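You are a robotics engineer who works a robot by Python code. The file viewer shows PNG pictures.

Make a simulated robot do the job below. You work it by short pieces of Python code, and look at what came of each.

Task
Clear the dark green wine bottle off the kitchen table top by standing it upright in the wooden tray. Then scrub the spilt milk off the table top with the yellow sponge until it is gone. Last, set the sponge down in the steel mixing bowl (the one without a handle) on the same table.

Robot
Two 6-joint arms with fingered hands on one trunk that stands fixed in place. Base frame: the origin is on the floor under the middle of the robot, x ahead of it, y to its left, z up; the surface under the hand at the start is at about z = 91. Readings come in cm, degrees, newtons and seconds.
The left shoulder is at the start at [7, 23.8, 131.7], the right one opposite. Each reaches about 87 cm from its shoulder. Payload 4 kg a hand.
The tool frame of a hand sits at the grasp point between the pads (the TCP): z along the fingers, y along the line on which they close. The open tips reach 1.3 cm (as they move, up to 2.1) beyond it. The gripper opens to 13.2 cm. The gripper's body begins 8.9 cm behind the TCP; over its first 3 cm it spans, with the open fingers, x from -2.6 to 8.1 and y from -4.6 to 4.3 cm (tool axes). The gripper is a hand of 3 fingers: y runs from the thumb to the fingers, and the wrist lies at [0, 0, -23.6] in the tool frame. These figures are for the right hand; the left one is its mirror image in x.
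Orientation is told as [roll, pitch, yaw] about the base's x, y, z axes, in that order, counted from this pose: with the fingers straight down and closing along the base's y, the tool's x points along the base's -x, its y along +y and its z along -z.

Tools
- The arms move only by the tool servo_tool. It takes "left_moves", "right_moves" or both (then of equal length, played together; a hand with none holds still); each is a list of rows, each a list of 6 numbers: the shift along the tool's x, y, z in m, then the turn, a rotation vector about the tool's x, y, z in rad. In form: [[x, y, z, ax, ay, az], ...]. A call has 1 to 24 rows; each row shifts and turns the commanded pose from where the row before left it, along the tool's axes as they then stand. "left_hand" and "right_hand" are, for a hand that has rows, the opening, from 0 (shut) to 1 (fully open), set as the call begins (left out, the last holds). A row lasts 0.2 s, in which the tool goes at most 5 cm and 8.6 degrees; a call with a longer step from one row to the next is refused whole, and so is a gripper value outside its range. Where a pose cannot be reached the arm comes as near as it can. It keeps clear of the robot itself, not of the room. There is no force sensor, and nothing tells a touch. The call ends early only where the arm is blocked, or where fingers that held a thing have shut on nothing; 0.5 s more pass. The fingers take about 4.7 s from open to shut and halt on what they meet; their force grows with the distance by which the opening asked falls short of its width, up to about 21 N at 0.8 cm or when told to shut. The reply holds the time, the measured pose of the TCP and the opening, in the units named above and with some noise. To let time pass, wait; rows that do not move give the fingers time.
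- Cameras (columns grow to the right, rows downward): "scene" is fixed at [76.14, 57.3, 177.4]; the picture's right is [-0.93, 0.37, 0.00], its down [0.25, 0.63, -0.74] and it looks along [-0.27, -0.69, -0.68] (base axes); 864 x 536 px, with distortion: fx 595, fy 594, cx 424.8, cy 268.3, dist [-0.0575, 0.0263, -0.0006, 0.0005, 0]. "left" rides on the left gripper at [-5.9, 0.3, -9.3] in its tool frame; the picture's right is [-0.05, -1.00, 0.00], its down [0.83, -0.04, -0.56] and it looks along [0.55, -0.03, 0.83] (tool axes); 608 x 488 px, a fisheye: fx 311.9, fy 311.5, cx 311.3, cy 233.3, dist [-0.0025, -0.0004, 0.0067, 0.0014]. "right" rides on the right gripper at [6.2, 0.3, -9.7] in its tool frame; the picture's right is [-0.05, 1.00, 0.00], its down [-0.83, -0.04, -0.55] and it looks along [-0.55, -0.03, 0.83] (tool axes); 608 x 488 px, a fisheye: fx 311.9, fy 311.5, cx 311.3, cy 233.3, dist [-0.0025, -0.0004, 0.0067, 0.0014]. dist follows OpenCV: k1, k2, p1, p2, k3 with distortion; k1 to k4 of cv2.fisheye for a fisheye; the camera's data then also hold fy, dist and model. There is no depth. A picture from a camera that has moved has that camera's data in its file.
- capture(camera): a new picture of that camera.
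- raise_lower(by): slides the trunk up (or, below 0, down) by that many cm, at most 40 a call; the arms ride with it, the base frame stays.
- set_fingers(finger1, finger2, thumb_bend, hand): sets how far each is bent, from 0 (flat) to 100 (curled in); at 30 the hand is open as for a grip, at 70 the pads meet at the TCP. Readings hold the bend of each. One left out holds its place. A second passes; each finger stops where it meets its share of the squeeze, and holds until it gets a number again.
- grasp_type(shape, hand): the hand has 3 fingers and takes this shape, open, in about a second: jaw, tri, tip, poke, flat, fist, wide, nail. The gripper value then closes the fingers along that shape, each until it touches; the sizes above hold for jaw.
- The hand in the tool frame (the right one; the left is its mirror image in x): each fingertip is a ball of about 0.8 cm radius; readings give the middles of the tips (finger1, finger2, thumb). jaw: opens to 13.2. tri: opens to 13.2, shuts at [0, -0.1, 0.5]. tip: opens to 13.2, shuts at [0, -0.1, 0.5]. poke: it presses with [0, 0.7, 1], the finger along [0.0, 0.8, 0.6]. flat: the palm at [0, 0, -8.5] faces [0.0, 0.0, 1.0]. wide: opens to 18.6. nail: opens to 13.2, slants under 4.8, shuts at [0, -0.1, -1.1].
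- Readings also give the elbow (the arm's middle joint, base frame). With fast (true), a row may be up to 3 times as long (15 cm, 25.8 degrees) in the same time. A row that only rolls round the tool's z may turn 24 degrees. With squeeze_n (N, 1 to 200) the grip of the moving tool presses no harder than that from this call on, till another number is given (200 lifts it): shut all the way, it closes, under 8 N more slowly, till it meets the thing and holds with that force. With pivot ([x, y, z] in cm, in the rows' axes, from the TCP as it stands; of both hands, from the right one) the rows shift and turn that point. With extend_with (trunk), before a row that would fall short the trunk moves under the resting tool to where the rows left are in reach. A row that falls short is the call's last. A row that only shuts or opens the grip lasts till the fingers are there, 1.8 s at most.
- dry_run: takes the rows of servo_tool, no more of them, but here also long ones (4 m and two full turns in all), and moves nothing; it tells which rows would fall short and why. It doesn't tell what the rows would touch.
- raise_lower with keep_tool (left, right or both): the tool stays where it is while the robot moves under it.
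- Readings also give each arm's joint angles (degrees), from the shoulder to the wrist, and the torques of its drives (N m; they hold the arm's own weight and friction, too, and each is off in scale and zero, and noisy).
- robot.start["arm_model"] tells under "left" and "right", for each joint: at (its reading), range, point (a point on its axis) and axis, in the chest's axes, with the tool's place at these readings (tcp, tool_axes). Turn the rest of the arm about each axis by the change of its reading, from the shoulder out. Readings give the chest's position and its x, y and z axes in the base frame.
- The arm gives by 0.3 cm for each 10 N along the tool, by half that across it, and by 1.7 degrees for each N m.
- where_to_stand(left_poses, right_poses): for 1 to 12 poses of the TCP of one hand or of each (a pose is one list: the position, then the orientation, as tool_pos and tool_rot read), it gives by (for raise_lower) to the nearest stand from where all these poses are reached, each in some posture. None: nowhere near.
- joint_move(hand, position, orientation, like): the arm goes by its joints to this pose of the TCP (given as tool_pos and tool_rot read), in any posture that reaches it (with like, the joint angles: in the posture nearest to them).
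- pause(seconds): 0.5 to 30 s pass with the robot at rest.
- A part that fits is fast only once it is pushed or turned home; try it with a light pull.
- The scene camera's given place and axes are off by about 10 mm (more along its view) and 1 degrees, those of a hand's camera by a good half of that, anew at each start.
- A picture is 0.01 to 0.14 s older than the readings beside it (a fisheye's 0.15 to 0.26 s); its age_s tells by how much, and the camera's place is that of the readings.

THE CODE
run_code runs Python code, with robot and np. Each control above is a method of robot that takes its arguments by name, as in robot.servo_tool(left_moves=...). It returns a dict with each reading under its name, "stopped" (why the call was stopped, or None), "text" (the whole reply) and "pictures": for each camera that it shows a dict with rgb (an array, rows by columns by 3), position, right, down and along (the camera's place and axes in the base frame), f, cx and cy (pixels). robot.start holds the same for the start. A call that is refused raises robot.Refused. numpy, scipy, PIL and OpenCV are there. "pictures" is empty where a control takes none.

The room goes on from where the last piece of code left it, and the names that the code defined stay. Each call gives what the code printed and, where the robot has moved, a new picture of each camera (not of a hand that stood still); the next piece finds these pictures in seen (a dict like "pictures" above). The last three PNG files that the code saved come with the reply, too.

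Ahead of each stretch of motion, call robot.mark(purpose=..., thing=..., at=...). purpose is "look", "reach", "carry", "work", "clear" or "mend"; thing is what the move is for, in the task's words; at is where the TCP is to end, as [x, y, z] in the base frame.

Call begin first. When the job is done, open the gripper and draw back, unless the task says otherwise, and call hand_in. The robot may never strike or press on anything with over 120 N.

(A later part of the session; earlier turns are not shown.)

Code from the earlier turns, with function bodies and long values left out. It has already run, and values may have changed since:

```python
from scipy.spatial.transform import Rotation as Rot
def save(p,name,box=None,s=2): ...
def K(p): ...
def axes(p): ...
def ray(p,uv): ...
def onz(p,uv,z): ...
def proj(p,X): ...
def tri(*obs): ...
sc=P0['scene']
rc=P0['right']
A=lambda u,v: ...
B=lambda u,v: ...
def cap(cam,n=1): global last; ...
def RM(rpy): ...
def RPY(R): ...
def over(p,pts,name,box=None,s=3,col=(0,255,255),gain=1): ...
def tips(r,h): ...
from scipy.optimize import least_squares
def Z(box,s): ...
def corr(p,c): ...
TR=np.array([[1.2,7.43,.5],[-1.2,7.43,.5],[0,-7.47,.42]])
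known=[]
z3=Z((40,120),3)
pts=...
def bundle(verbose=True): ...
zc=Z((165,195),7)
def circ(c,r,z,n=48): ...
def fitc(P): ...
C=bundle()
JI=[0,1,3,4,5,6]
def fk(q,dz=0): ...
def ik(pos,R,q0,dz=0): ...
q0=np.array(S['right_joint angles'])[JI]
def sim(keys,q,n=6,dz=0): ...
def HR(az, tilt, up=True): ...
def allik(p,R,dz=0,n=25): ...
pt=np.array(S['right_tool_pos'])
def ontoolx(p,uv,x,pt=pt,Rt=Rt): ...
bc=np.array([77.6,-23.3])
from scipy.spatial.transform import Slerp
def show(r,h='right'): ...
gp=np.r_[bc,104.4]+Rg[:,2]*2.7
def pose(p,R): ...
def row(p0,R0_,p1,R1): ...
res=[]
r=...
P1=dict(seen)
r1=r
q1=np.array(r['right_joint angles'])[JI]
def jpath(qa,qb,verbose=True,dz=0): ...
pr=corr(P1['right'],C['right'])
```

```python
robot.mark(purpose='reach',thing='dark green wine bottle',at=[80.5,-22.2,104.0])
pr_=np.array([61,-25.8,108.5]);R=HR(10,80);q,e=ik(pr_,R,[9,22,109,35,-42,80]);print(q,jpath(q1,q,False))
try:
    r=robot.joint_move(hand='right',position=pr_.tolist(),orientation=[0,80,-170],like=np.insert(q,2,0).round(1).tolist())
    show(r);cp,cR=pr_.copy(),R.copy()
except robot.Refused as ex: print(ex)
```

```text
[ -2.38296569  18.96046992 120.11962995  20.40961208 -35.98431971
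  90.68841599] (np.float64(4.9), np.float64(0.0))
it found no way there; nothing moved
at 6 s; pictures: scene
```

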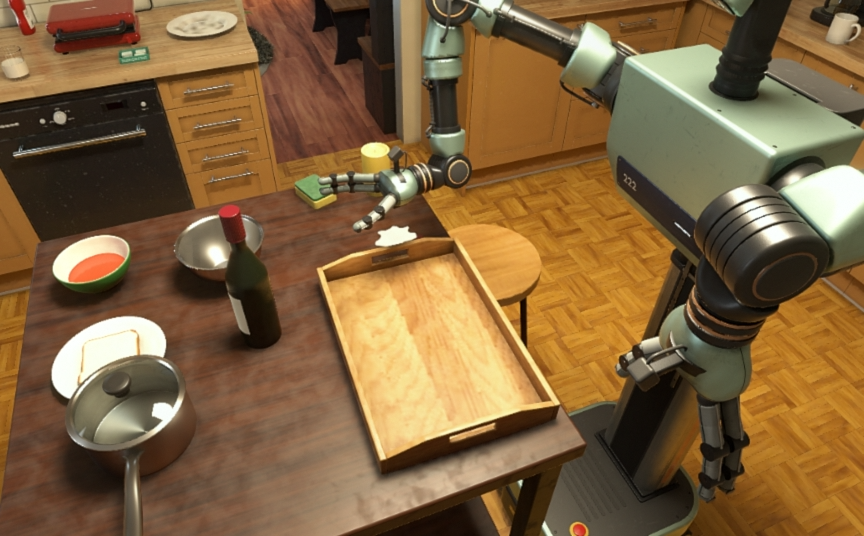

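```python
bc=np.array([77.8,-22.7])
HP=np.array([[1.2,7.4,.5],[-1.2,7.4,.5],[0,-7.5,.4],[7,0,-9.7],[0,0,-10],[0,0,-23.6]]);HRd=np.array([.9,.9,.9,2,4.5,5])
def clear(p,R):
    X=p+HP@R.T
    db=np.hypot(np.maximum(np.hypot(*(X[:,:2]-bc).T)-3.8,0),np.maximum(X[:,2]-121,0))-HRd
    dw=np.hypot(np.maximum(np.hypot(*(X[:,:2]-[81,-44]).T)-9.2,0),np.maximum(X[:,2]-100,0))-HRd
    return db.min(),dw.min(),(X[:,2]-HRd).min()
cands=[(20,80,[64,-28,105]),(30,80,[64,-31,105]),(30,70,[64,-31,106]),(40,70,[64,-34,106]),(30,60,[62,-32,108]),(30,70,[60,-33,106]),(20,70,[60,-35,106]),(20,60,[60,-38,110]),(10,80,[58,-40,112]),(10,70,[58,-38,110])]
for az,t,p in cands:
    for q in allik(p,HR(az,t)):
        print(az,t,p,q.round(0),'elbz',fk(q)[2][2][2].round(0),'dev,sink',np.array(jpath(q1,q,False)),'clear',np.min([clear(*fk(q1+(q-q1)*s)[:2]) for s in np.linspace(0,1,21)],0).round(1))
    print()
```

```text
20 80 [64, -28, 105] [  2.  27. 105.  56. -28.  63.] elbz 103.0 dev,sink [9.6 0. ] clear [ 11.3   7.6 102.2]
20 80 [64, -28, 105] [   2.   27.  105. -124.   28. -117.] elbz 103.0 dev,sink [19.3  2.2] clear [11.3  7.6 94.9]

30 80 [64, -31, 105] [  5.  36.  96.  91. -33.  36.] elbz 106.0 dev,sink [15.4 -0. ] clear [ 12.5   5.7 102.2]
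30 80 [64, -31, 105] [   5.   36.   96.  -89.   33. -144.] elbz 106.0 dev,sink [16.7 -0. ] clear [12.5  5.7 99.3]

30 70 [64, -31, 106] [  9.  38. 100.  73. -43.  56.] elbz 107.0 dev,sink [11.5  0. ] clear [ 12.4   6.4 103.8]
30 70 [64, -31, 106] [-59. 142. 100. -71. -47. -82.] elbz 142.0 dev,sink [25.6 15.6] clear [11.3  5.  87. ]
30 70 [64, -31, 106] [   9.   38.  100. -107.   43. -124.] elbz 107.0 dev,sink [20.4  0.4] clear [12.4  6.4 98.9]

40 70 [64, -34, 106] [  14.   42.   88.  -86.   52. -145.] elbz 109.0 dev,sink [20.5 -0. ] clear [ 13.7   5.1 102.3]
40 70 [64, -34, 106] [-62. 138.  88.  84.  50. 116.] elbz 140.0 dev,sink [3.5 0. ] clear [ 11.4   5.1 103.8]
40 70 [64, -34, 106] [ 14.  42.  88.  94. -52.  35.] elbz 109.0 dev,sink [16.1  0. ] clear [ 13.7   5.1 103.8]
40 70 [64, -34, 106] [-62. 138.  88. -96. -50. -64.] elbz 140.0 dev,sink [24.6 16. ] clear [11.4  3.  86.5]

30 60 [62, -32, 108] [-47. 136. 106. -79. -27. -78.] elbz 145.0 dev,sink [23.3 12.7] clear [13.8  8.1 91.3]
30 60 [62, -32, 108] [ 11.  44. 106.  67. -55.  69.] elbz 110.0 dev,sink [ 7.7 -0. ] clear [ 14.2   8.9 105.8]
30 60 [62, -32, 108] [  11.   44.  106. -113.   55. -111.] elbz 110.0 dev,sink [24.4  1.3] clear [14.2  8.9 99.9]
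30 60 [62, -32, 108] [-47. 136. 106. 101.  27. 102.] elbz 145.0 dev,sink [3.7 0. ] clear [ 12.    8.9 105.8]

30 70 [60, -33, 106] [  -2.   51.  106.  -97.   33. -123.] elbz 111.0 dev,sink [19.3  0.7] clear [16.   9.  98.3]
30 70 [60, -33, 106] [ -2.  51. 106.  83. -33.  57.] elbz 111.0 dev,sink [8.6 0. ] clear [ 15.3   9.  103.8]
30 70 [60, -33, 106] [-54. 129. 106. -78. -41. -87.] elbz 141.0 dev,sink [24.4 14.2] clear [14.2  8.4 87.5]
30 70 [60, -33, 106] [-54. 129. 106. 102.  41.  93.] elbz 141.0 dev,sink [2.1 0. ] clear [ 14.7   9.  103.8]

20 70 [60, -35, 106] [ -5.  52. 111.  60. -27.  82.] elbz 112.0 dev,sink [5.3 0. ] clear [ 16.    9.5 103.8]
20 70 [60, -35, 106] [  -5.   52.  111. -120.   27.  -98.] elbz 112.0 dev,sink [21.6  3.3] clear [15.7  9.5 95.2]
20 70 [60, -35, 106] [ -52.  128.  111.  -61.  -42. -101.] elbz 141.0 dev,sink [25.  13.7] clear [14.4  9.5 87.8]

20 60 [60, -38, 110] [  1.  64. 111.  67. -40.  88.] elbz 118.0 dev,sink [4.4 0. ] clear [ 15.8  12.  107.1]
20 60 [60, -38, 110] [   1.   64.  111. -113.   40.  -92.] elbz 118.0 dev,sink [23.5  3.5] clear [15.4 12.  99.5]
20 60 [60, -38, 110] [-34. 116. 111. 123.  11.  71.] elbz 142.0 dev,sink [2.1 0. ] clear [ 14.2  11.9 107.1]
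20 60 [60, -38, 110] [ -34.  116.  111.  -57.  -11. -109.] elbz 142.0 dev,sink [18.7  9. ] clear [14.1 11.7 95.3]


10 70 [58, -38, 110] [-17.  75. 120.  15. -23. 148.] elbz 123.0 dev,sink [7.9 0.9] clear [ 15.4  14.1 106.1]
10 70 [58, -38, 110] [ -34.  105.  120.  -33.  -28. -141.] elbz 137.0 dev,sink [18.7  9.8] clear [14.7 14.  93.8]
10 70 [58, -38, 110] [-34. 105. 120. 147.  28.  39.] elbz 137.0 dev,sink [1.3 0. ] clear [ 15.1  14.3 107.1]
at 6 s; pictures: none, as the robot has not moved
```

```python
def rows_of(poses,p=None,R=None):
    p=cp if p is None else p;R=cR if R is None else R;out=[]
    for p1,R1 in poses: out.append(row(p,R,p1,R1));p,R=np.array(p1),R1
    return out
qb=ik(np.array([61,-25.8,108.5]),HR(10,80),[9,22,109,35,-42,80])[0]
for n in (1,4,10,24):
    ps=[fk(q1+(qb-q1)*s)[:2] for s in np.linspace(0,1,n+1)[1:]]
    print(n,robot.dry_run(right_moves=rows_of(ps))['text'].split('\n')[0])
for az,t in [(10,80),(30,80),(45,70),(60,60),(20,45)]:
    print(az,t,robot.dry_run(right_moves=rows_of([(np.r_[bc,104.4],HR(az,t))]))['text'].split('\n')[0])
```

```text
1 right hand would fall short: row 1 (row 1: joint 2 at its end (1 is at the shoulder); short by 4.9 cm and 8.0 degrees; another posture of the arm reaches the last pose; with extend_with the robot looks for a place from which the rows are in reach)
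4 right hand would fall short: row 4 (row 4: joint 2 at its end (1 is at the shoulder); short by 2.9 cm and 7.0 degrees; another posture of the arm reaches the last pose; with extend_with the robot looks for a place from which the rows are in reach)
10 every row is in reach
24 every row is in reach
10 80 right hand would fall short: row 1 (row 1: joint 2 at its end (1 is at the shoulder); short by 21.0 cm and 9.0 degrees; another posture of the arm reaches the last pose; with extend_with the robot looks for a place from which the rows are in reach)
30 80 right hand would fall short: row 1 (row 1: joint 2 at its end (1 is at the shoulder); short by 20.2 cm and 20.0 degrees; another posture of the arm reaches the last pose; with extend_with the robot looks for a place from which the rows are in reach)
45 70 right hand would fall short: row 1 (row 1: joint 2 at its end (1 is at the shoulder); short by 18.1 cm and 32.0 degrees; another posture of the arm reaches the last pose; with extend_with the robot looks for a place from which the rows are in reach)
60 60 right hand would fall short: row 1 (row 1: joint 2 at its end (1 is at the shoulder); short by 15.8 cm and 40.0 degrees; the last pose is in reach with the trunk moved by -5.0 cm; with extend_with the robot looks for a place from which the rows are in reach)
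20 45 right hand would fall short: row 1 (row 1: joint 2 at its end (1 is at the shoulder); short by 20.0 cm and 40.0 degrees; another posture of the arm reaches the last pose; with extend_with the robot looks for a place from which the rows are in reach)
at 6 s; pictures: scene
```

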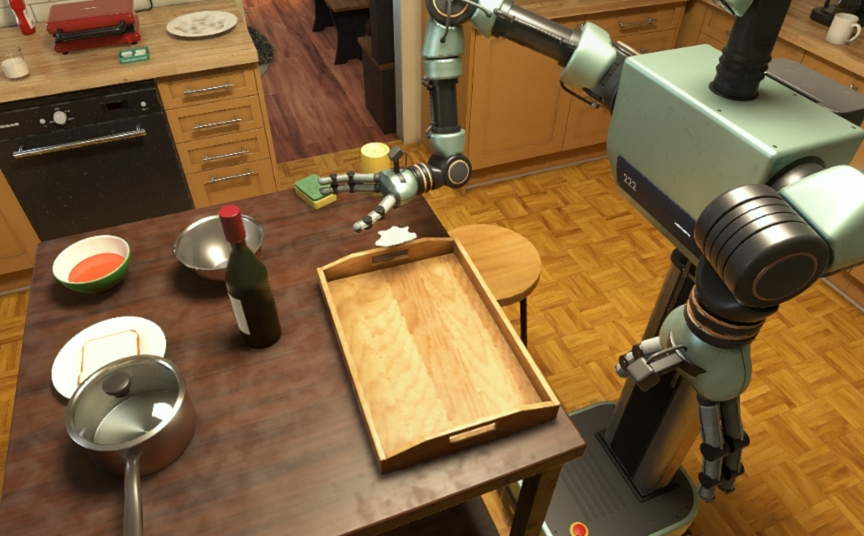

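```python
rest=[([80.5,-22.2,104],HR(10,80)),([55,-10,108],HR(40,80)),([46,-25,112],HR(20,70)),([57,-64,93],HR(-70,20)),([44,-42.5,93],HR(-50,20))]
for n in (10,12,14,16,19):
    ps=[fk(q1+(qb-q1)*s)[:2] for s in np.linspace(0,1,n+1)[1:]]
    print(n,robot.dry_run(right_moves=rows_of(ps+rest))['text'].split('\n')[0])
over(P1['scene'],[],'a.png',(290,130,480,260),6,gain=1.2)
over(P1['right'],[],'b.png',(0,0,608,488),2.5,gain=1.3)
```

```text
10 right hand would fall short: row 13, 14 (row 13: joint 3 at its end (1 is at the shoulder); short by 4.3 cm and 5.0 degrees; another posture of the arm reaches the last pose; with extend_with the robot looks for a place from which the rows are in reach)
12 right hand would fall short: row 15, 16 (row 15: joint 3 at its end (1 is at the shoulder); short by 4.1 cm and 5.0 degrees; another posture of the arm reaches the last pose; with extend_with the robot looks for a place from which the rows are in reach)
14 right hand would fall short: row 13, 14, 15, 16, 17, 18, 19 (row 13: joint 2 at its end (1 is at the shoulder); short by 1.1 cm and 3.0 degrees; another posture of the arm reaches the last pose; with extend_with the robot looks for a place from which the rows are in reach)
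16 right hand would fall short: row 19, 20 (row 19: joint 3 at its end (1 is at the shoulder); short by 4.0 cm and 5.0 degrees; another posture of the arm reaches the last pose; with extend_with the robot looks for a place from which the rows are in reach)
19 right hand would fall short: row 22, 23 (row 22: joint 3 at its end (1 is at the shoulder); short by 4.0 cm and 5.0 degrees; another posture of the arm reaches the last pose; with extend_with the robot looks for a place from which the rows are in reach)
at 6 s; pictures: scene, a.png, b.png
```

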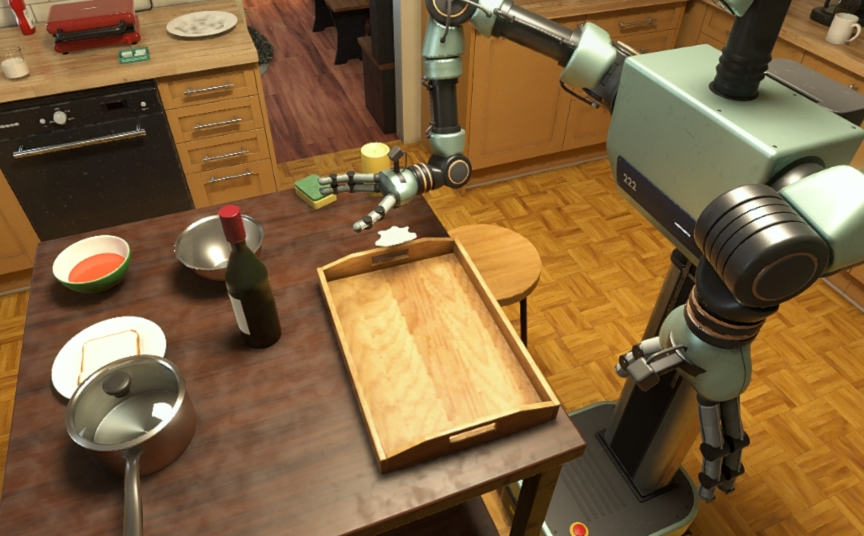

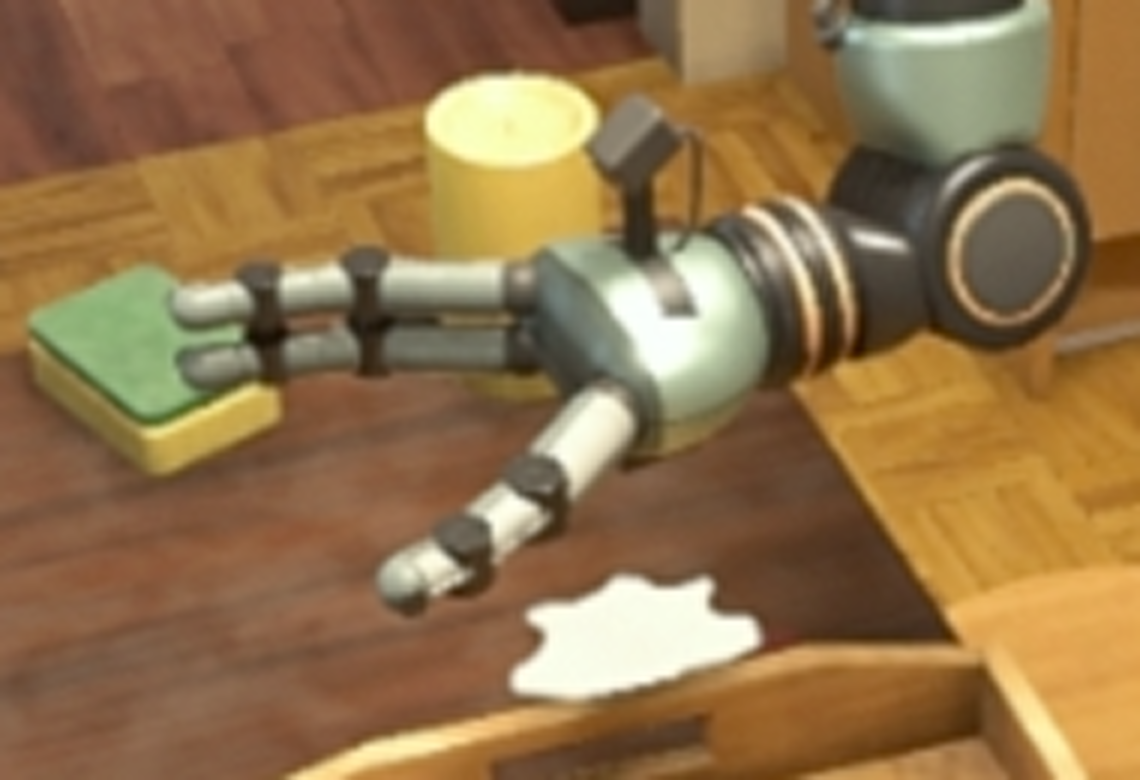

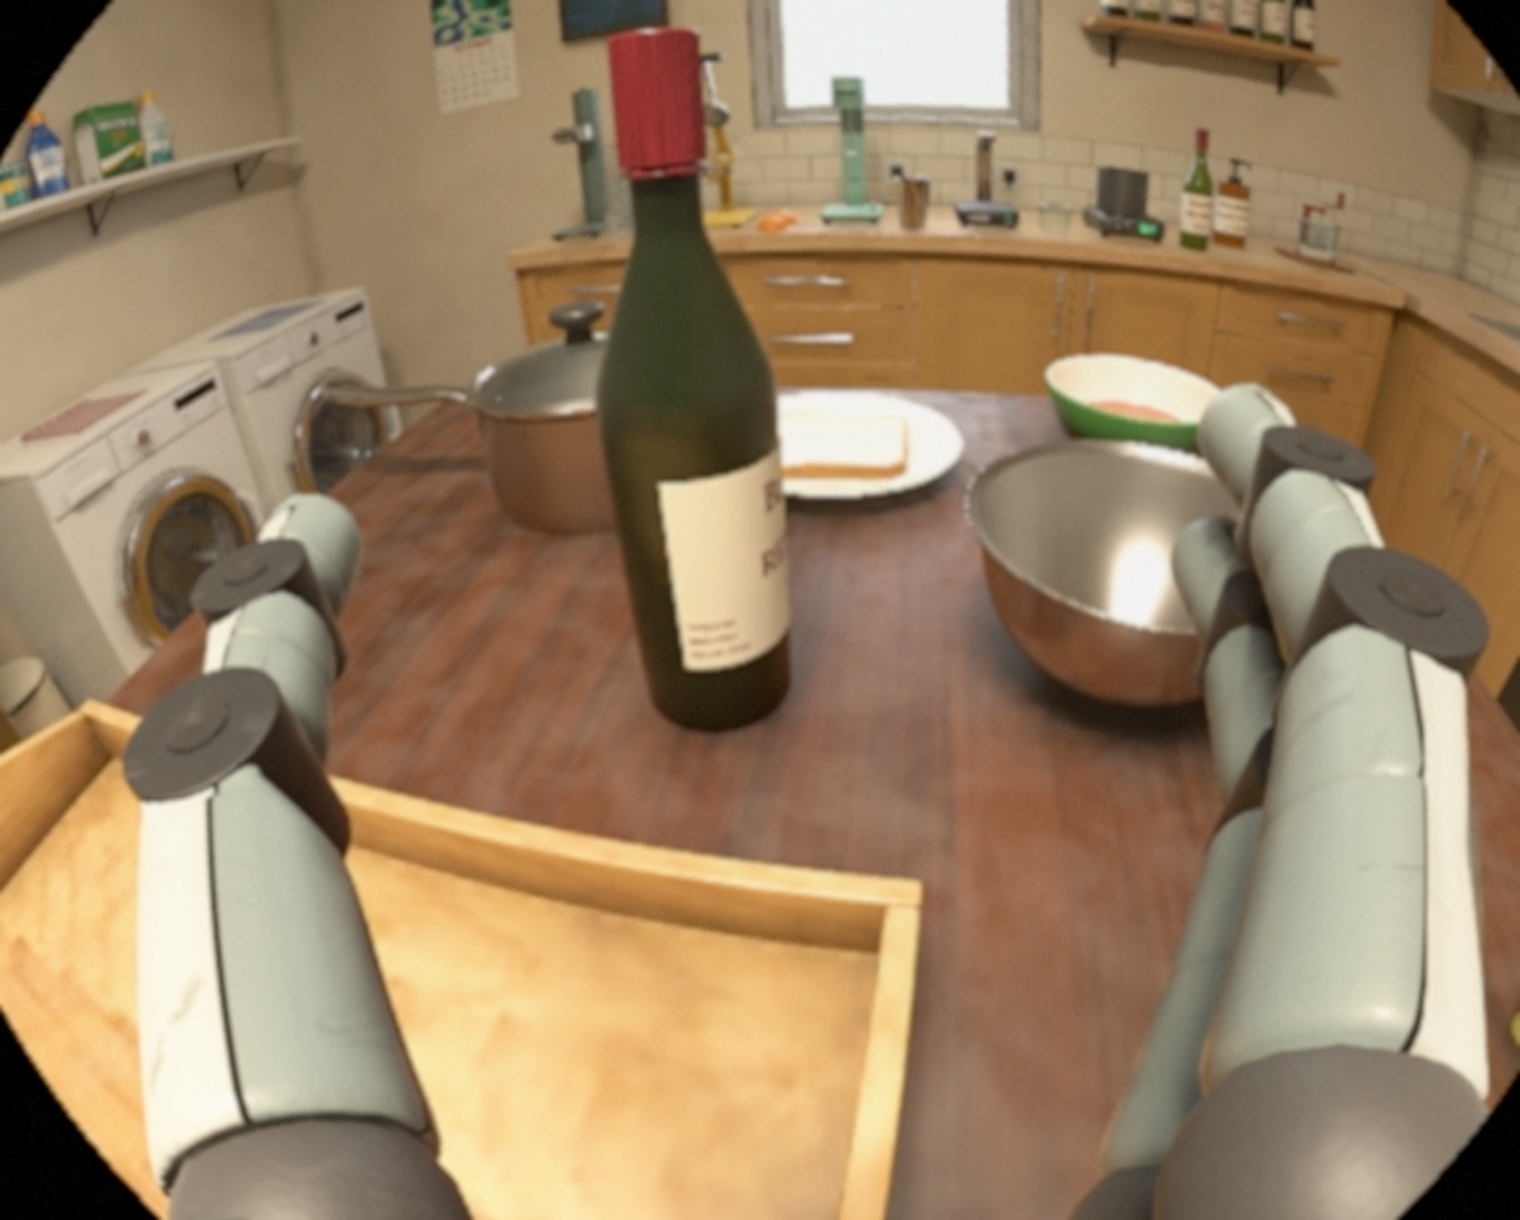

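```python
za=Z((290,130),6); zb=Z((0,0),2.5); r1c=P1['right']
t1=np.array(r1['right_tool_pos'])+TR@RM(r1['right_tool_rot']).T
for X,uv in zip(t1,[(190,305),(200,369),(403,585)]): known.append(('scene',sc,X,za(*uv),.7))
pts['trfr'][1].append(('right',r1c,zb(922,883)))
pts['trfl']=('R',[('scene',sc,A(950,853)),('right',r1c,zb(88,701))])
pts['cap']=(None,[('scene',sc,zc(451,113)),('right',r1c,zb(654,33))])
pts['knob']=(None,[('scene',sc,A(292,657)),('right',r1c,zb(577,311))])
pts['label1']=(None,[('right',rc,Z((390,250),6)(419,415)),('right',r1c,zb(658,481))])
pts['label2']=(None,[('right',rc,Z((390,250),6)(322,201)),('right',r1c,zb(685,668))])
pts['trfloor']=(None,[('scene',sc,A(820,405)),('right',rc,B(838,629)),('right',r1c,zb(877,953))])
C=bundle(); scc=corr(sc,C['scene']);rcc=corr(rc,C['right']);pr=corr(r1c,C['right'])
print('base',fitc([onz(scc,zc(*q),91) for q in [(555,1020),(590,1058),(660,1074),(740,1057),(795,1015),(814,965)]]),fitc([onz(pr,zb(*q),91) for q in [(650,695),(670,722),(715,731),(760,720),(788,692)]]))
for cn,p,X,uv,s in known: print(cn,(proj(corr(p,C[cn]),X)[0]-uv).round(1))
```

```text
cost 25.125245470478916 max 6.759873446254119
[[ 0.44  0.39 -0.52  0.02 -0.02 -0.15]
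 [-0.13  0.38  0.75 -0.34  0.72  0.1 ]
 [-0.53 -0.31 -1.97  0.16  0.17 -0.08]]
{'R': (np.float64(95.49), np.float64(0.13)), 'S': (np.float64(94.23), np.float64(0.19)), 'T': (np.float64(91.26), np.float64(0.15))}
tnr [ 32.51 -69.22  91.25] [0.15 0.22 0.17]
tfr [121.13 -69.64  91.25] [0.25 0.31 0.17]
tnl [32.49 19.47 91.26] [0.16 0.15 0.17]
candle [ 41.85 -61.17 102.78] [0.13 0.2  0.3 ]
trfr [ 63.8  -33.08  95.51] [0.11 0.07 0.13]
trnr [ 33.19 -32.21  95.47] [0.12 0.15 0.14]
trnl [34.71 13.55 95.49] [0.15 0.17 0.15]
trnlb [34.72 13.51 91.26] [0.16 0.17 0.17]
s1 [ 55.74 -68.9   94.23] [0.18 0.22 0.2 ]
s2 [ 61.58 -66.84  94.23] [0.2  0.21 0.2 ]
s3 [ 58.28 -58.33  94.21] [0.18 0.17 0.2 ]
s4 [ 52.64 -60.37  94.23] [0.14 0.17 0.2 ]
milkf [ 49.02 -41.22  91.25] [0.13 0.14 0.16]
milk2 [ 39.87 -44.46  91.26] [0.14 0.14 0.17]
milk3 [ 43.2  -45.8   91.27] [0.13 0.14 0.17]
milk4 [ 47.17 -44.98  91.26] [0.13 0.14 0.17]
estop [15.1  11.52 26.35] [0.31 0.35 0.59]
trfl [65.27 12.71 95.51] [0.19 0.16 0.13]
cap [ 77.4  -22.84 121.19] [0.15 0.12 0.1 ]
knob [ 99.68  -8.37 105.17] [0.16 0.15 0.15]
label1 [ 73.92 -22.46 104.68] [0.76 0.32 0.44]
label2 [ 74.27 -22.29  95.12] [1.26 0.54 1.15]
trfloor [ 62.43 -31.72  92.79] [0.24 0.15 0.41]
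base (array([ 77.52, -23.6 ,   3.6 ]), np.float64(0.04)) (array([ 78.15, -22.59,   3.68]), np.float64(0.05))
scene [-0.3  0.2]
scene [-0.6 -0.4]
scene [1.3 0.9]
scene [-0.1 -0.2]
scene [-0.5 -0.2]
scene [ 0.4 -0.1]
right [ 0.9 -0.8]
right [0.7 1.1]
right [ 0.4 -0.5]
left [ 0.2 -1. ]
left [-0.8  1.1]
left [-0.1  0.4]
scene [0.1 0.6]
scene [-0.2  0.3]
scene [0.  0.4]
at 6 s; pictures: none, as the robot has not moved
```

```python
bc=np.array([77.45,-22.8])
Rg=HR(15,78); G=np.r_[bc,104.6]; gp=G+Rg[:,2]*2.7; pre=G-Rg[:,2]*12
qb=ik(pre,Rg,[9,22,109,35,-42,80])[0];print(pre,qb)
ts=np.linspace(0,1,25)
def qpath(x,ts): 
    x=x.reshape(3,6); return q1+np.outer(ts,qb-q1)+sum(np.outer(np.sin((k+1)*np.pi*ts),x[k]) for k in range(3))
sl=Slerp([0,1],Rot.from_matrix([cR,Rg]))
def cost(x):
    Q=qpath(x,ts);F=[fk(q) for q in Q];r=[]
    for t,(p,R,P) in zip(ts,F):
        r+=list((p-(cp+(pre-cp)*t**2))/3)+list(np.degrees(Rot.from_matrix(R@sl(t).as_matrix().T).as_rotvec())/12)
    W=np.array([f[2][4] for f in F]); ang=np.degrees(np.arctan2(W[:,2]-131.7,W[:,0]-7))
    w=np.exp(-((Q[1:,1]-85)/18)**2); r+=list(w*(np.diff(ang)+1.6)*4)
    return np.r_[r,np.diff(Q,2,axis=0).ravel()/.5]
xs=least_squares(cost,np.zeros(18)).x
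for q in qpath(xs,ts):
    p,R,P=fk(q);print(q.round(0),p.round(1),R[:,2].round(2),R[:,0].round(2),P[4].round(1))
rest=[(gp,Rg),([55,-10,108],HR(40,80)),([48,-20,112],HR(30,70)),([55,-45,108],HR(-30,45)),([57,-64,93],HR(-70,20)),([44,-42.5,93],HR(-50,20))]
for n in (13,14,15,16,17,18):
    ps=[fk(q)[:2] for q in qpath(xs,np.linspace(0,1,n+1)[1:])]
    print(n,robot.dry_run(right_moves=rows_of(ps+rest))['text'].split('\n')[0])
```

```text
[ 66.11218365 -25.83795874 107.09494029] [  7.14995535  18.55704324 107.48290476  34.99920353 -36.72401639
  76.12392308]
[-59. 143. 124. 139.  84.  71.] [ 57.8 -29.9 112.1] [0.99 0.17 0.  ] [-0. -0.  1.] [ 34.5 -34.  112.1]
[-55. 138. 123. 135.  76.  70.] [ 58.2 -30.2 112.8] [ 0.98  0.21 -0.03] [ 0.03 -0.    1.  ] [ 35.1 -35.2 113.4]
[-52. 133. 123. 131.  68.  70.] [ 58.4 -30.5 113.3] [ 0.97  0.25 -0.05] [0.06 0.   1.  ] [ 35.5 -36.5 114.6]
[-48. 127. 123. 126.  61.  69.] [ 58.3 -30.8 113.8] [ 0.95  0.29 -0.08] [0.08 0.01 1.  ] [ 35.7 -37.6 115.6]
[-45. 122. 122. 122.  53.  68.] [ 58.  -31.1 114.1] [ 0.94  0.32 -0.09] [0.09 0.02 1.  ] [ 35.7 -38.8 116.3]
[-42. 115. 122. 118.  46.  68.] [ 57.5 -31.5 114.2] [ 0.93  0.35 -0.1 ] [0.1  0.02 0.99] [ 35.5 -39.8 116.6]
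[-39. 109. 122. 113.  39.  67.] [ 57.  -31.9 114. ] [ 0.92  0.37 -0.11] [0.11 0.03 0.99] [ 35.2 -40.8 116.7]
[-36. 102. 121. 109.  33.  67.] [ 56.4 -32.3 113.7] [ 0.91  0.39 -0.11] [0.11 0.02 0.99] [ 34.8 -41.5 116.4]
[-33.  95. 121. 104.  27.  67.] [ 55.9 -32.5 113.2] [ 0.91  0.4  -0.11] [0.11 0.02 0.99] [ 34.4 -42.  115.8]
[-30.  87. 121.  99.  21.  67.] [ 55.4 -32.7 112.6] [ 0.91  0.41 -0.1 ] [0.1  0.01 0.99] [ 34.  -42.3 115. ]
[-28.  80. 120.  95.  15.  66.] [ 55.2 -32.6 112. ] [ 0.91  0.41 -0.09] [0.1 0.  1. ] [ 33.8 -42.3 114.1]
[-25.  73. 119.  90.  10.  66.] [ 55.2 -32.4 111.4] [ 0.91  0.41 -0.08] [ 0.09 -0.01  1.  ] [ 33.7 -42.1 113.2]
[-22.  66. 119.  85.   5.  67.] [ 55.5 -32.1 110.8] [ 0.91  0.4  -0.07] [ 0.08 -0.02  1.  ] [ 33.9 -41.7 112.4]
[-19.  60. 118.  81.   1.  67.] [ 55.9 -31.6 110.3] [ 0.92  0.4  -0.06] [ 0.07 -0.02  1.  ] [ 34.3 -41.  111.7]
[-16.  54. 117.  76.  -3.  67.] [ 56.6 -31.1 110. ] [ 0.92  0.39 -0.05] [ 0.06 -0.02  1.  ] [ 34.9 -40.3 111.1]
[-13.  49. 116.  72.  -8.  68.] [ 57.5 -30.5 109.7] [ 0.92  0.38 -0.05] [ 0.06 -0.02  1.  ] [ 35.7 -39.5 110.8]
[-10.  44. 115.  67. -11.  68.] [ 58.5 -29.9 109.5] [ 0.93  0.37 -0.05] [ 0.06 -0.01  1.  ] [ 36.6 -38.7 110.6]
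[ -8.  40. 114.  63. -15.  69.] [ 59.6 -29.3 109.3] [ 0.93  0.36 -0.06] [ 0.06 -0.01  1.  ] [ 37.6 -37.9 110.6]
[ -5.  36. 113.  59. -19.  70.] [ 60.7 -28.8 109.2] [ 0.93  0.35 -0.07] [0.07 0.   1.  ] [ 38.6 -37.  110.8]
[ -2.  33. 112.  55. -22.  71.] [ 61.8 -28.3 109. ] [ 0.94  0.34 -0.08] [0.08 0.02 1.  ] [ 39.6 -36.2 110.9]
[ -0.  30. 111.  51. -25.  72.] [ 62.8 -27.8 108.7] [ 0.94  0.32 -0.1 ] [0.1  0.03 0.99] [ 40.6 -35.4 111.1]
[  2.  27. 110.  47. -28.  73.] [ 63.7 -27.3 108.4] [ 0.94  0.31 -0.12] [0.12 0.04 0.99] [ 41.4 -34.5 111.4]
[  4.  24. 109.  43. -31.  74.] [ 64.6 -26.8 108. ] [ 0.95  0.29 -0.15] [0.14 0.04 0.99] [ 42.3 -33.7 111.6]
[  6.  21. 108.  39. -34.  75.] [ 65.4 -26.3 107.6] [ 0.95  0.27 -0.18] [0.17 0.05 0.98] [ 43.  -32.8 111.8]
[  7.  19. 107.  35. -37.  76.] [ 66.1 -25.8 107.1] [ 0.94  0.25 -0.21] [0.2  0.05 0.98] [ 43.8 -31.8 112. ]
13 every row is in reach
14 right hand would fall short: row 5 (row 5: the arm can't take that pose from this posture; short by 0.3 cm and 0.0 degrees; another posture of the arm reaches the last pose; with extend_with the robot looks for a place from which the rows are in reach)
15 every row is in reach
16 every row is in reach
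17 right hand would fall short: row 6 (row 6: the arm can't take that pose from this posture; short by 0.3 cm and 0.0 degrees; another posture of the arm reaches the last pose; with extend_with the robot looks for a place from which the rows are in reach)
18 every row is in reach
at 6 s; pictures: scene
```

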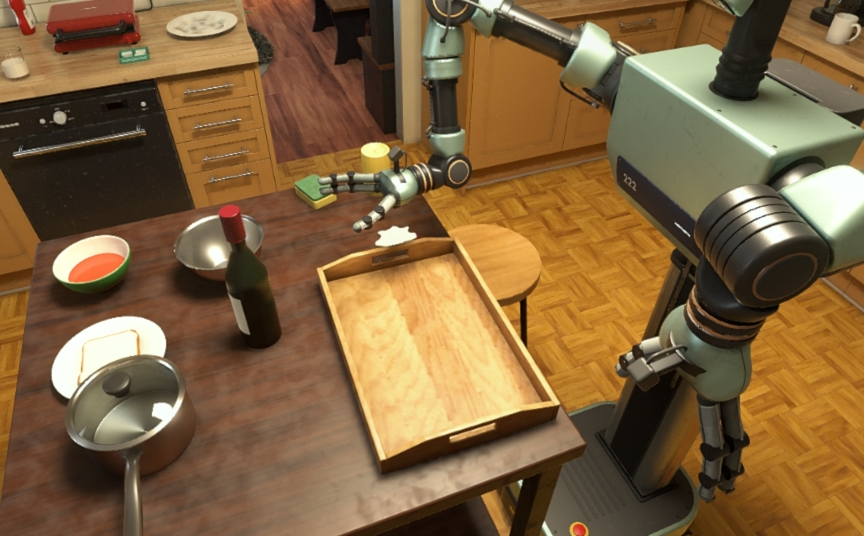

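```python
def run(poses,**kw):
    global cp,cR,r
    for i in range(0,len(poses),24):
        ch=poses[i:i+24]
        r=robot.servo_tool(right_moves=rows_of(ch),**kw); cp,cR=np.array(ch[-1][0],float),ch[-1][1]
        show(r); print('  cmd',cp.round(2),'err',(np.array(r['right_tool_pos'])-cp).round(2),np.degrees(Rot.from_matrix(RM(r['right_tool_rot'])@cR.T).as_rotvec()).round(1))
        if r['stopped']: print(r['text']); return False
    return True
robot.mark(purpose='reach',thing='dark green wine bottle',at=gp.round(1).tolist())
ps=[fk(q)[:2] for q in qpath(xs,np.linspace(0,1,19)[1:])]
run(ps)
```

```text
t 10.6 stopped None pos [66.32, -25.95, 107.15] rot [0.2, 77.8, -165.0] open 13.21 bend [30.0, 30.0, 30.0] 
  tips [[1.14, 7.46, 0.5], [-1.17, 7.43, 0.54], [0.01, -7.46, 0.44]] q [7.1, 18.6, 0.0, 107.9, 34.5, -37.0, 76.7] tau [9.13, 5.11, -0.67, 5.62, 0.16, 0.9, 0.11] chest [0.33, -0.03, 131.79]
  cmd [ 66.11 -25.84 107.09] err [ 0.21 -0.11  0.06] [-0.1  0.2 -0.2]
at 11 s; pictures: scene, right
```

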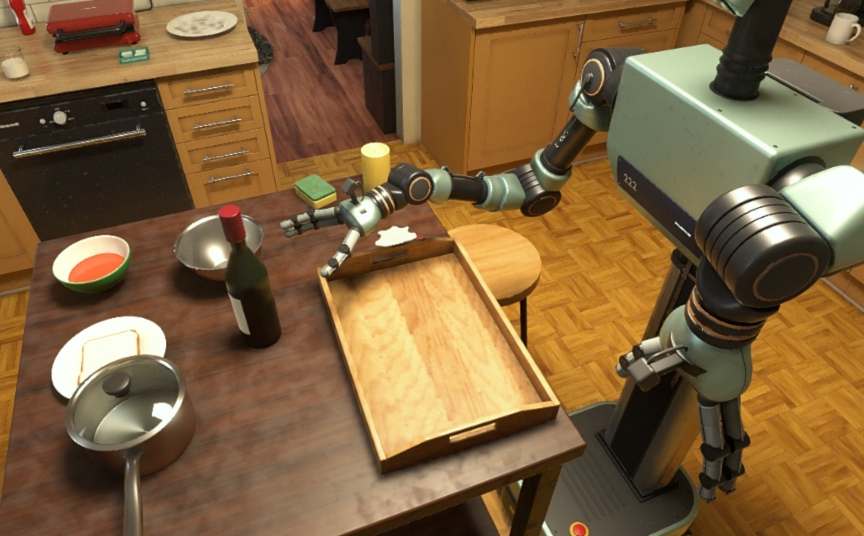

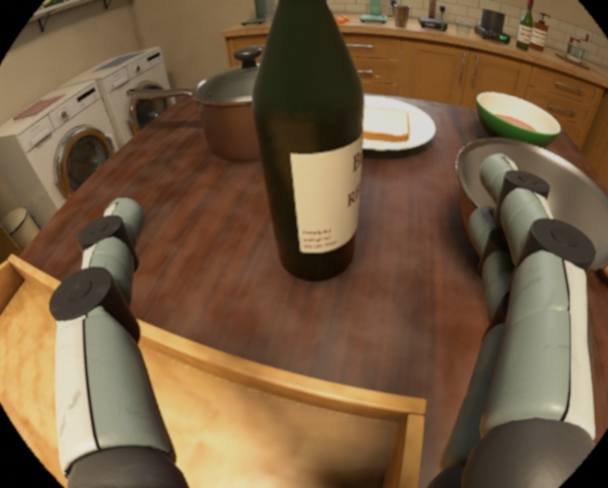

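```python
P2=dict(seen); r2c=P2['right']; cp=cp+np.array([.2,-.1,.03])
pts['trfr'][1].append(('right',r2c,(426,399)))
pts['trfl'][1].append(('right',r2c,(12,254)))
pts['knob'][1].append(('right',r2c,(248,51)))
pts['label1'][1].append(('right',r2c,(290.5,153)))
pts['label2'][1].append(('right',r2c,(300.5,251.5)))
C=bundle(); p2=corr(r2c,C['right'])
over(p2,np.vstack([circ(bc,3.75,z) for z in (91.6,100,106)]+[circ([81,-43.7],9,100.3)]),'a.png',(200,0,608,420),3,gain=1.5)
```

```text
cost 26.988349019164396 max 6.895595897881748
[[ 0.37  0.31 -0.6  -0.02  0.01 -0.15]
 [-0.14  0.38  0.73 -0.32  0.73  0.05]
 [-0.52 -0.31 -1.98  0.15  0.13 -0.1 ]]
{'R': (np.float64(95.42), np.float64(0.11)), 'S': (np.float64(94.19), np.float64(0.19)), 'T': (np.float64(91.21), np.float64(0.15))}
tnr [ 32.5  -69.28  91.2 ] [0.15 0.21 0.17]
tfr [121.16 -69.63  91.2 ] [0.25 0.29 0.16]
tnl [32.48 19.49 91.21] [0.16 0.15 0.17]
candle [ 41.86 -61.22 102.73] [0.13 0.19 0.3 ]
trfr [ 63.89 -33.04  95.42] [0.09 0.07 0.12]
trnr [ 33.16 -32.22  95.4 ] [0.12 0.14 0.13]
trnl [34.69 13.54 95.42] [0.15 0.16 0.14]
trnlb [34.71 13.52 91.21] [0.16 0.17 0.17]
s1 [ 55.76 -68.94  94.19] [0.18 0.21 0.2 ]
s2 [ 61.6  -66.87  94.19] [0.21 0.2  0.2 ]
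s3 [ 58.3  -58.35  94.17] [0.17 0.16 0.19]
s4 [ 52.65 -60.4   94.19] [0.14 0.16 0.19]
milkf [ 49.01 -41.23  91.21] [0.13 0.14 0.16]
milk2 [ 39.86 -44.48  91.21] [0.14 0.14 0.16]
milk3 [ 43.19 -45.82  91.22] [0.13 0.14 0.16]
milk4 [ 47.16 -44.99  91.21] [0.13 0.14 0.16]
estop [15.01 11.56 26.14] [0.31 0.34 0.57]
trfl [65.36 12.68 95.43] [0.14 0.14 0.11]
cap [ 77.43 -22.8  121.22] [0.15 0.12 0.1 ]
knob [ 99.74  -8.39 105.17] [0.16 0.13 0.12]
label1 [ 73.57 -22.62 104.86] [0.57 0.23 0.35]
label2 [ 74.06 -22.43  95.33] [0.39 0.17 0.43]
trfloor [ 62.45 -31.72  92.74] [0.23 0.15 0.4 ]
at 11 s; pictures: a.png
```

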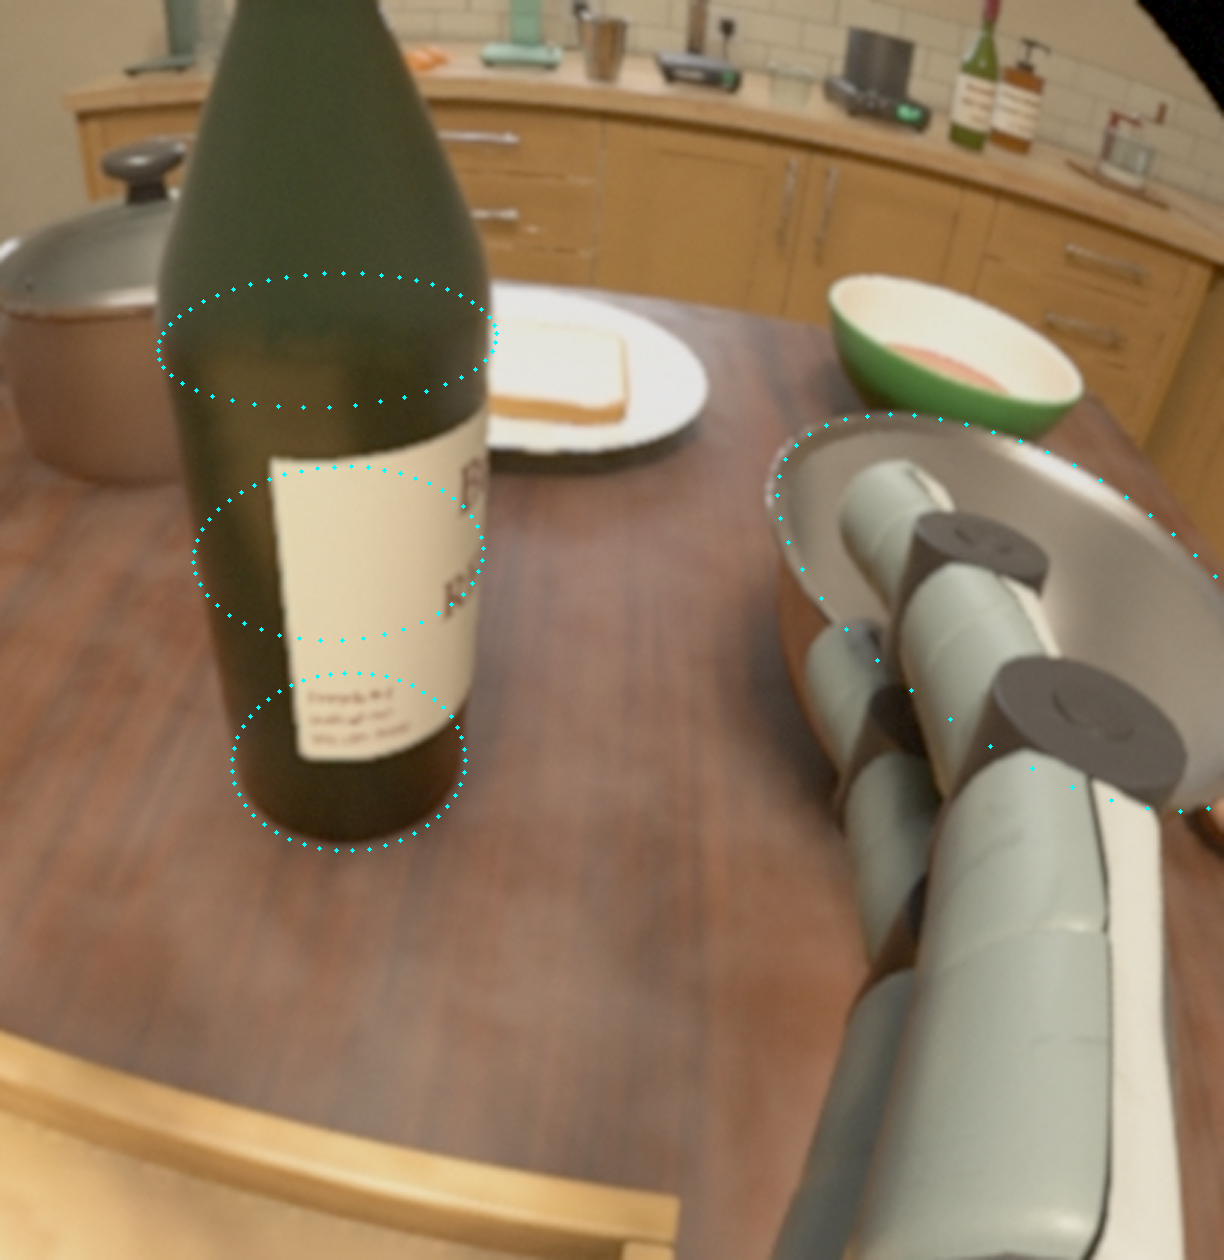

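```python
from scipy.interpolate import BSpline
def ease(n): 
    t=np.linspace(0,1,n+1)[1:]; return .25*t+.75*(.5-.5*np.cos(np.pi*t))
def line(p,R,n):
    sl=Slerp([0,1],Rot.from_matrix([cR,R])); return [(cp+(np.array(p)-cp)*s,sl(min(s,1)).as_matrix()) for s in ease(n)]
bc=np.array([77.45,-22.75]); Rg=HR(15,82); G=np.r_[bc,104.5]; gp=G+Rg[:,2]*2.6
robot.mark(purpose='reach',thing='dark green wine bottle',at=gp.round(1).tolist())
if run(line(gp,Rg,8),right_hand=0.8):
    tau_empty=np.array(r['right_joint torques'])
    run([(cp,cR)],right_hand=0.0)
```

```text
t 12.7 stopped None pos [79.73, -21.91, 104.14] rot [0.3, 81.9, -164.7] open 10.28 bend [38.0, 38.0, 39.0] 
  tips [[1.2, 6.12, 0.53], [-1.2, 6.11, 0.52], [-0.04, -6.18, 0.42]] q [29.6, 5.3, 0.0, 69.5, 49.6, -23.9, 45.2] tau [14.27, 1.22, -0.96, 6.02, 0.37, 0.7, 0.02] chest [0.35, 0.06, 131.61]
  cmd [ 79.94 -22.08 104.14] err [-0.21  0.17  0.  ] [-0.1  0.1  0. ]
t 15.9 stopped None pos [79.91, -21.79, 104.04] rot [0.6, 81.9, -164.5] open 4.95 bend [55.0, 53.0, 56.0] 
  tips [[1.18, 3.28, 0.54], [-1.17, 3.6, 0.52], [-0.01, -2.93, 0.38]] q [29.6, 5.2, 0.0, 69.5, 49.4, -23.9, 45.3] tau [13.85, 3.5, -0.61, 5.4, 0.31, 0.8, 0.07] chest [0.38, 0.08, 131.61]
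  cmd [ 79.94 -22.08 104.14] err [-0.03  0.29 -0.1 ] [-0.1  0.1 -0.1]
at 16 s; pictures: scene, right
```

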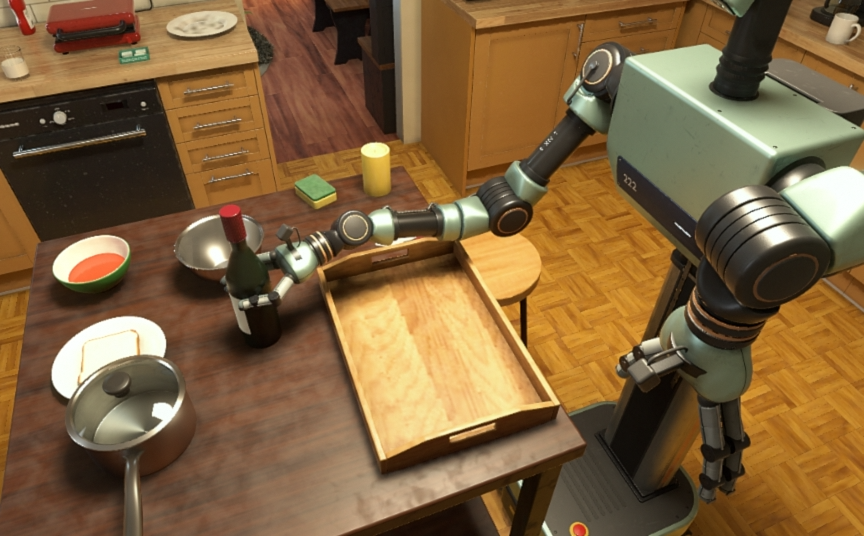

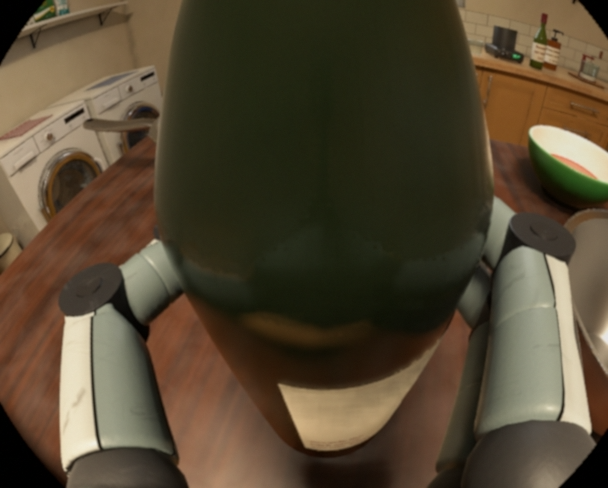

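```python
P3=dict(seen)
pp=cap('right',3); show(last)
p3=corr(pp,C['right']); scc=corr(P3['scene'],C['scene'])
pt3=np.array(last['right_tool_pos']);Rt3=RM(last['right_tool_rot'])
for uv,x in [((542,229),2.2),((89,284),1.1)]: print(ontoolx(p3,uv,x,pt3,Rt3))
rcc=corr(rc,C['right'])
for uv,x in [((1462,183),2.2),((1572,357),2.3),((180,320),1.1),((120,515),1.2)]: print('open',ontoolx(rcc,z3(*uv),x))
over(p3,np.vstack([circ(bc,3.65,z) for z in (91.6,100,104.5)]+[tips(last,'right')]),'a.png',None,2.2,gain=1.7)
over(scc,np.vstack([circ(bc,3.65,91.6),circ(bc,1.6,121.2,16),tips(last,'right')]),'b.png',(190,195,350,355),6,gain=1.5)
```

```text
Traceback (most recent call last):
  File "code25", line 3, in <module>
    pp=cap('right',3); show(last)
                       ~~~~^^^^^^
  File "code11", line 4, in show
    print('t',r['t'],'stopped',r['stopped'],'pos',r[h+'_tool_pos'],'rot',r[h+'_tool_rot'],'open',r[h+'_opening'],'bend',r[h+'_bend'],'\n  tips',r[h+'_fingertips'],'q',r[h+'_joint angles'],'tau',r[h+'_joint torques'],'chest',r['chest position'])
              ~^^^^^
KeyError: 't'
at 16 s; pictures: none, as the robot has not moved
```

```python
print(last['text'])
p3=corr(pp,C['right']); scc=corr(P3['scene'],C['scene'])
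pt3=np.array(r['right_tool_pos']);Rt3=RM(r['right_tool_rot'])
for uv,x in [((542,229),2.2),((89,284),1.1)]: print(ontoolx(p3,uv,x,pt3,Rt3))
rcc=corr(rc,C['right'])
for uv,x in [((1462,183),2.2),((1572,357),2.3),((180,320),1.1),((120,515),1.2)]: print('open',ontoolx(rcc,z3(*uv),x))
over(p3,np.vstack([circ(bc,3.65,z) for z in (91.6,100,104.5)]+[tips(r,'right')]),'a.png',None,2.2,gain=1.7)
over(scc,np.vstack([circ(bc,3.65,91.6),circ(bc,1.6,121.2,16),tips(r,'right')]),'b.png',(190,195,350,355),6,gain=1.5)
```

```text
taken
[ 2.2   5.17 -4.63]
[ 1.1  -5.76 -4.64]
open [ 2.2   6.4  -2.37]
open [ 2.3   5.3  -5.33]
open [ 1.1  -6.72 -1.98]
open [ 1.2  -5.36 -5.09]
at 16 s; pictures: a.png, b.png
```

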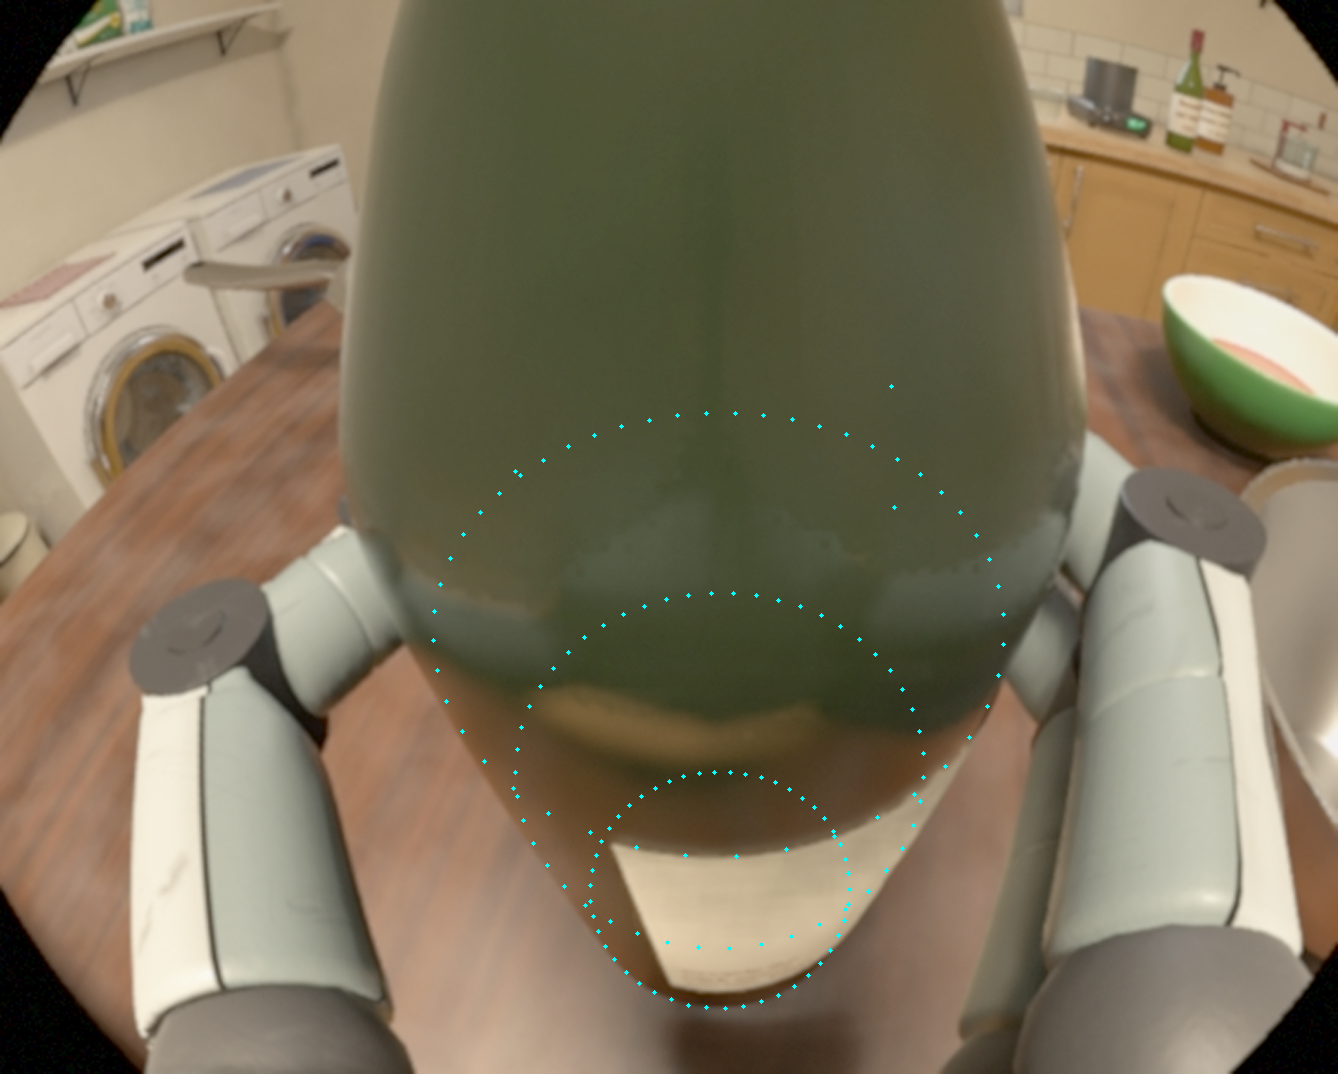

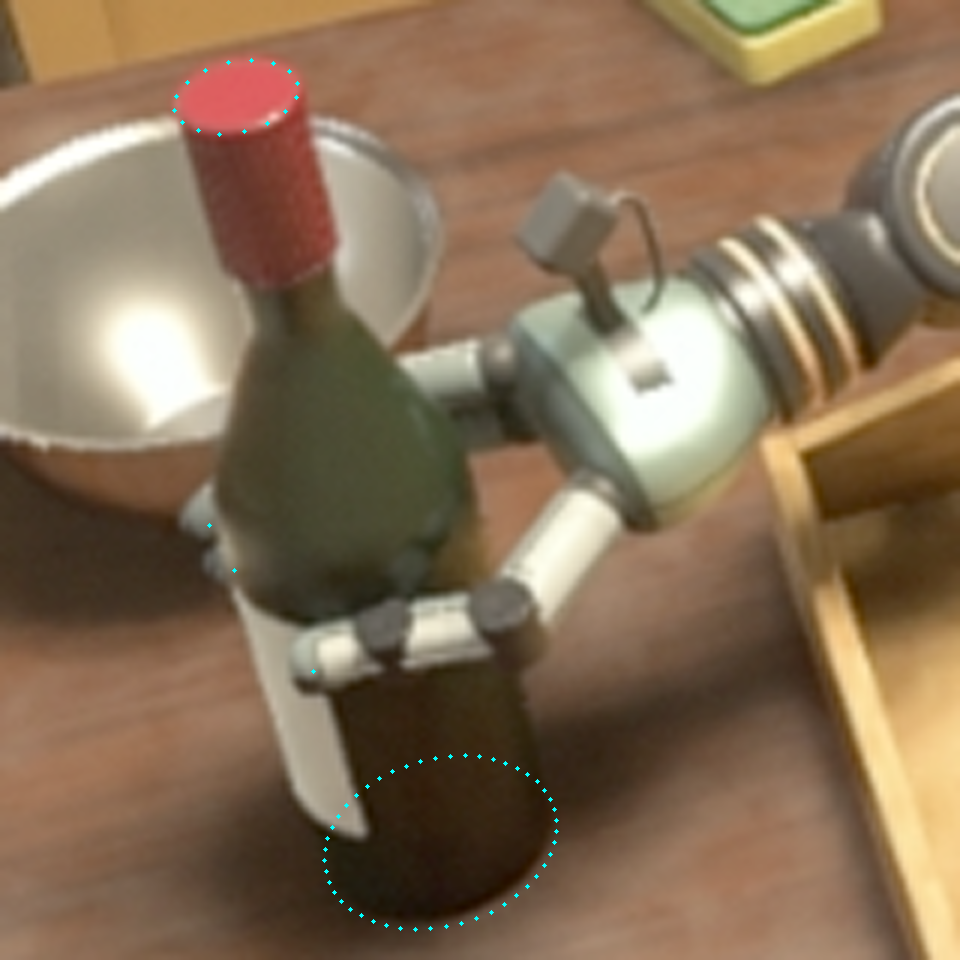

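```python
Rp=HR(40,82); bp=np.array([52.0,-11.0]); pl=np.r_[bp,104.5+1.3]+Rp[:,2]*2.6
print(ik(pl,Rp,qb))
robot.mark(purpose='carry',thing='dark green wine bottle',at=pl.round(1).tolist())
run(line(gp+[-1.0,0.2,7.5],Rg,7))
```

```text
(array([ -7.73376676,   2.00905593, 119.98437399,  58.09916394,
       -48.65028935,  39.23455548]), np.float64(2.949584484033434e-13))
t 18.4 stopped None pos [78.83, -21.89, 111.48] rot [-0.8, 82.0, -165.9] open 4.26 bend [60.0, 57.0, 58.0] 
  tips [[1.13, 2.63, 0.3], [-1.19, 3.02, 0.44], [0.02, -2.53, 0.21]] q [29.9, 6.1, 0.0, 83.0, 34.2, -34.3, 63.8] tau [22.8, 1.93, -0.59, 11.22, 0.75, 2.99, -0.01] chest [0.48, 0.04, 131.72]
  cmd [ 78.94 -21.88 111.64] err [-0.11 -0.01 -0.16] [ 0.1  0.  -0.1]
at 18 s; pictures: scene, right
```

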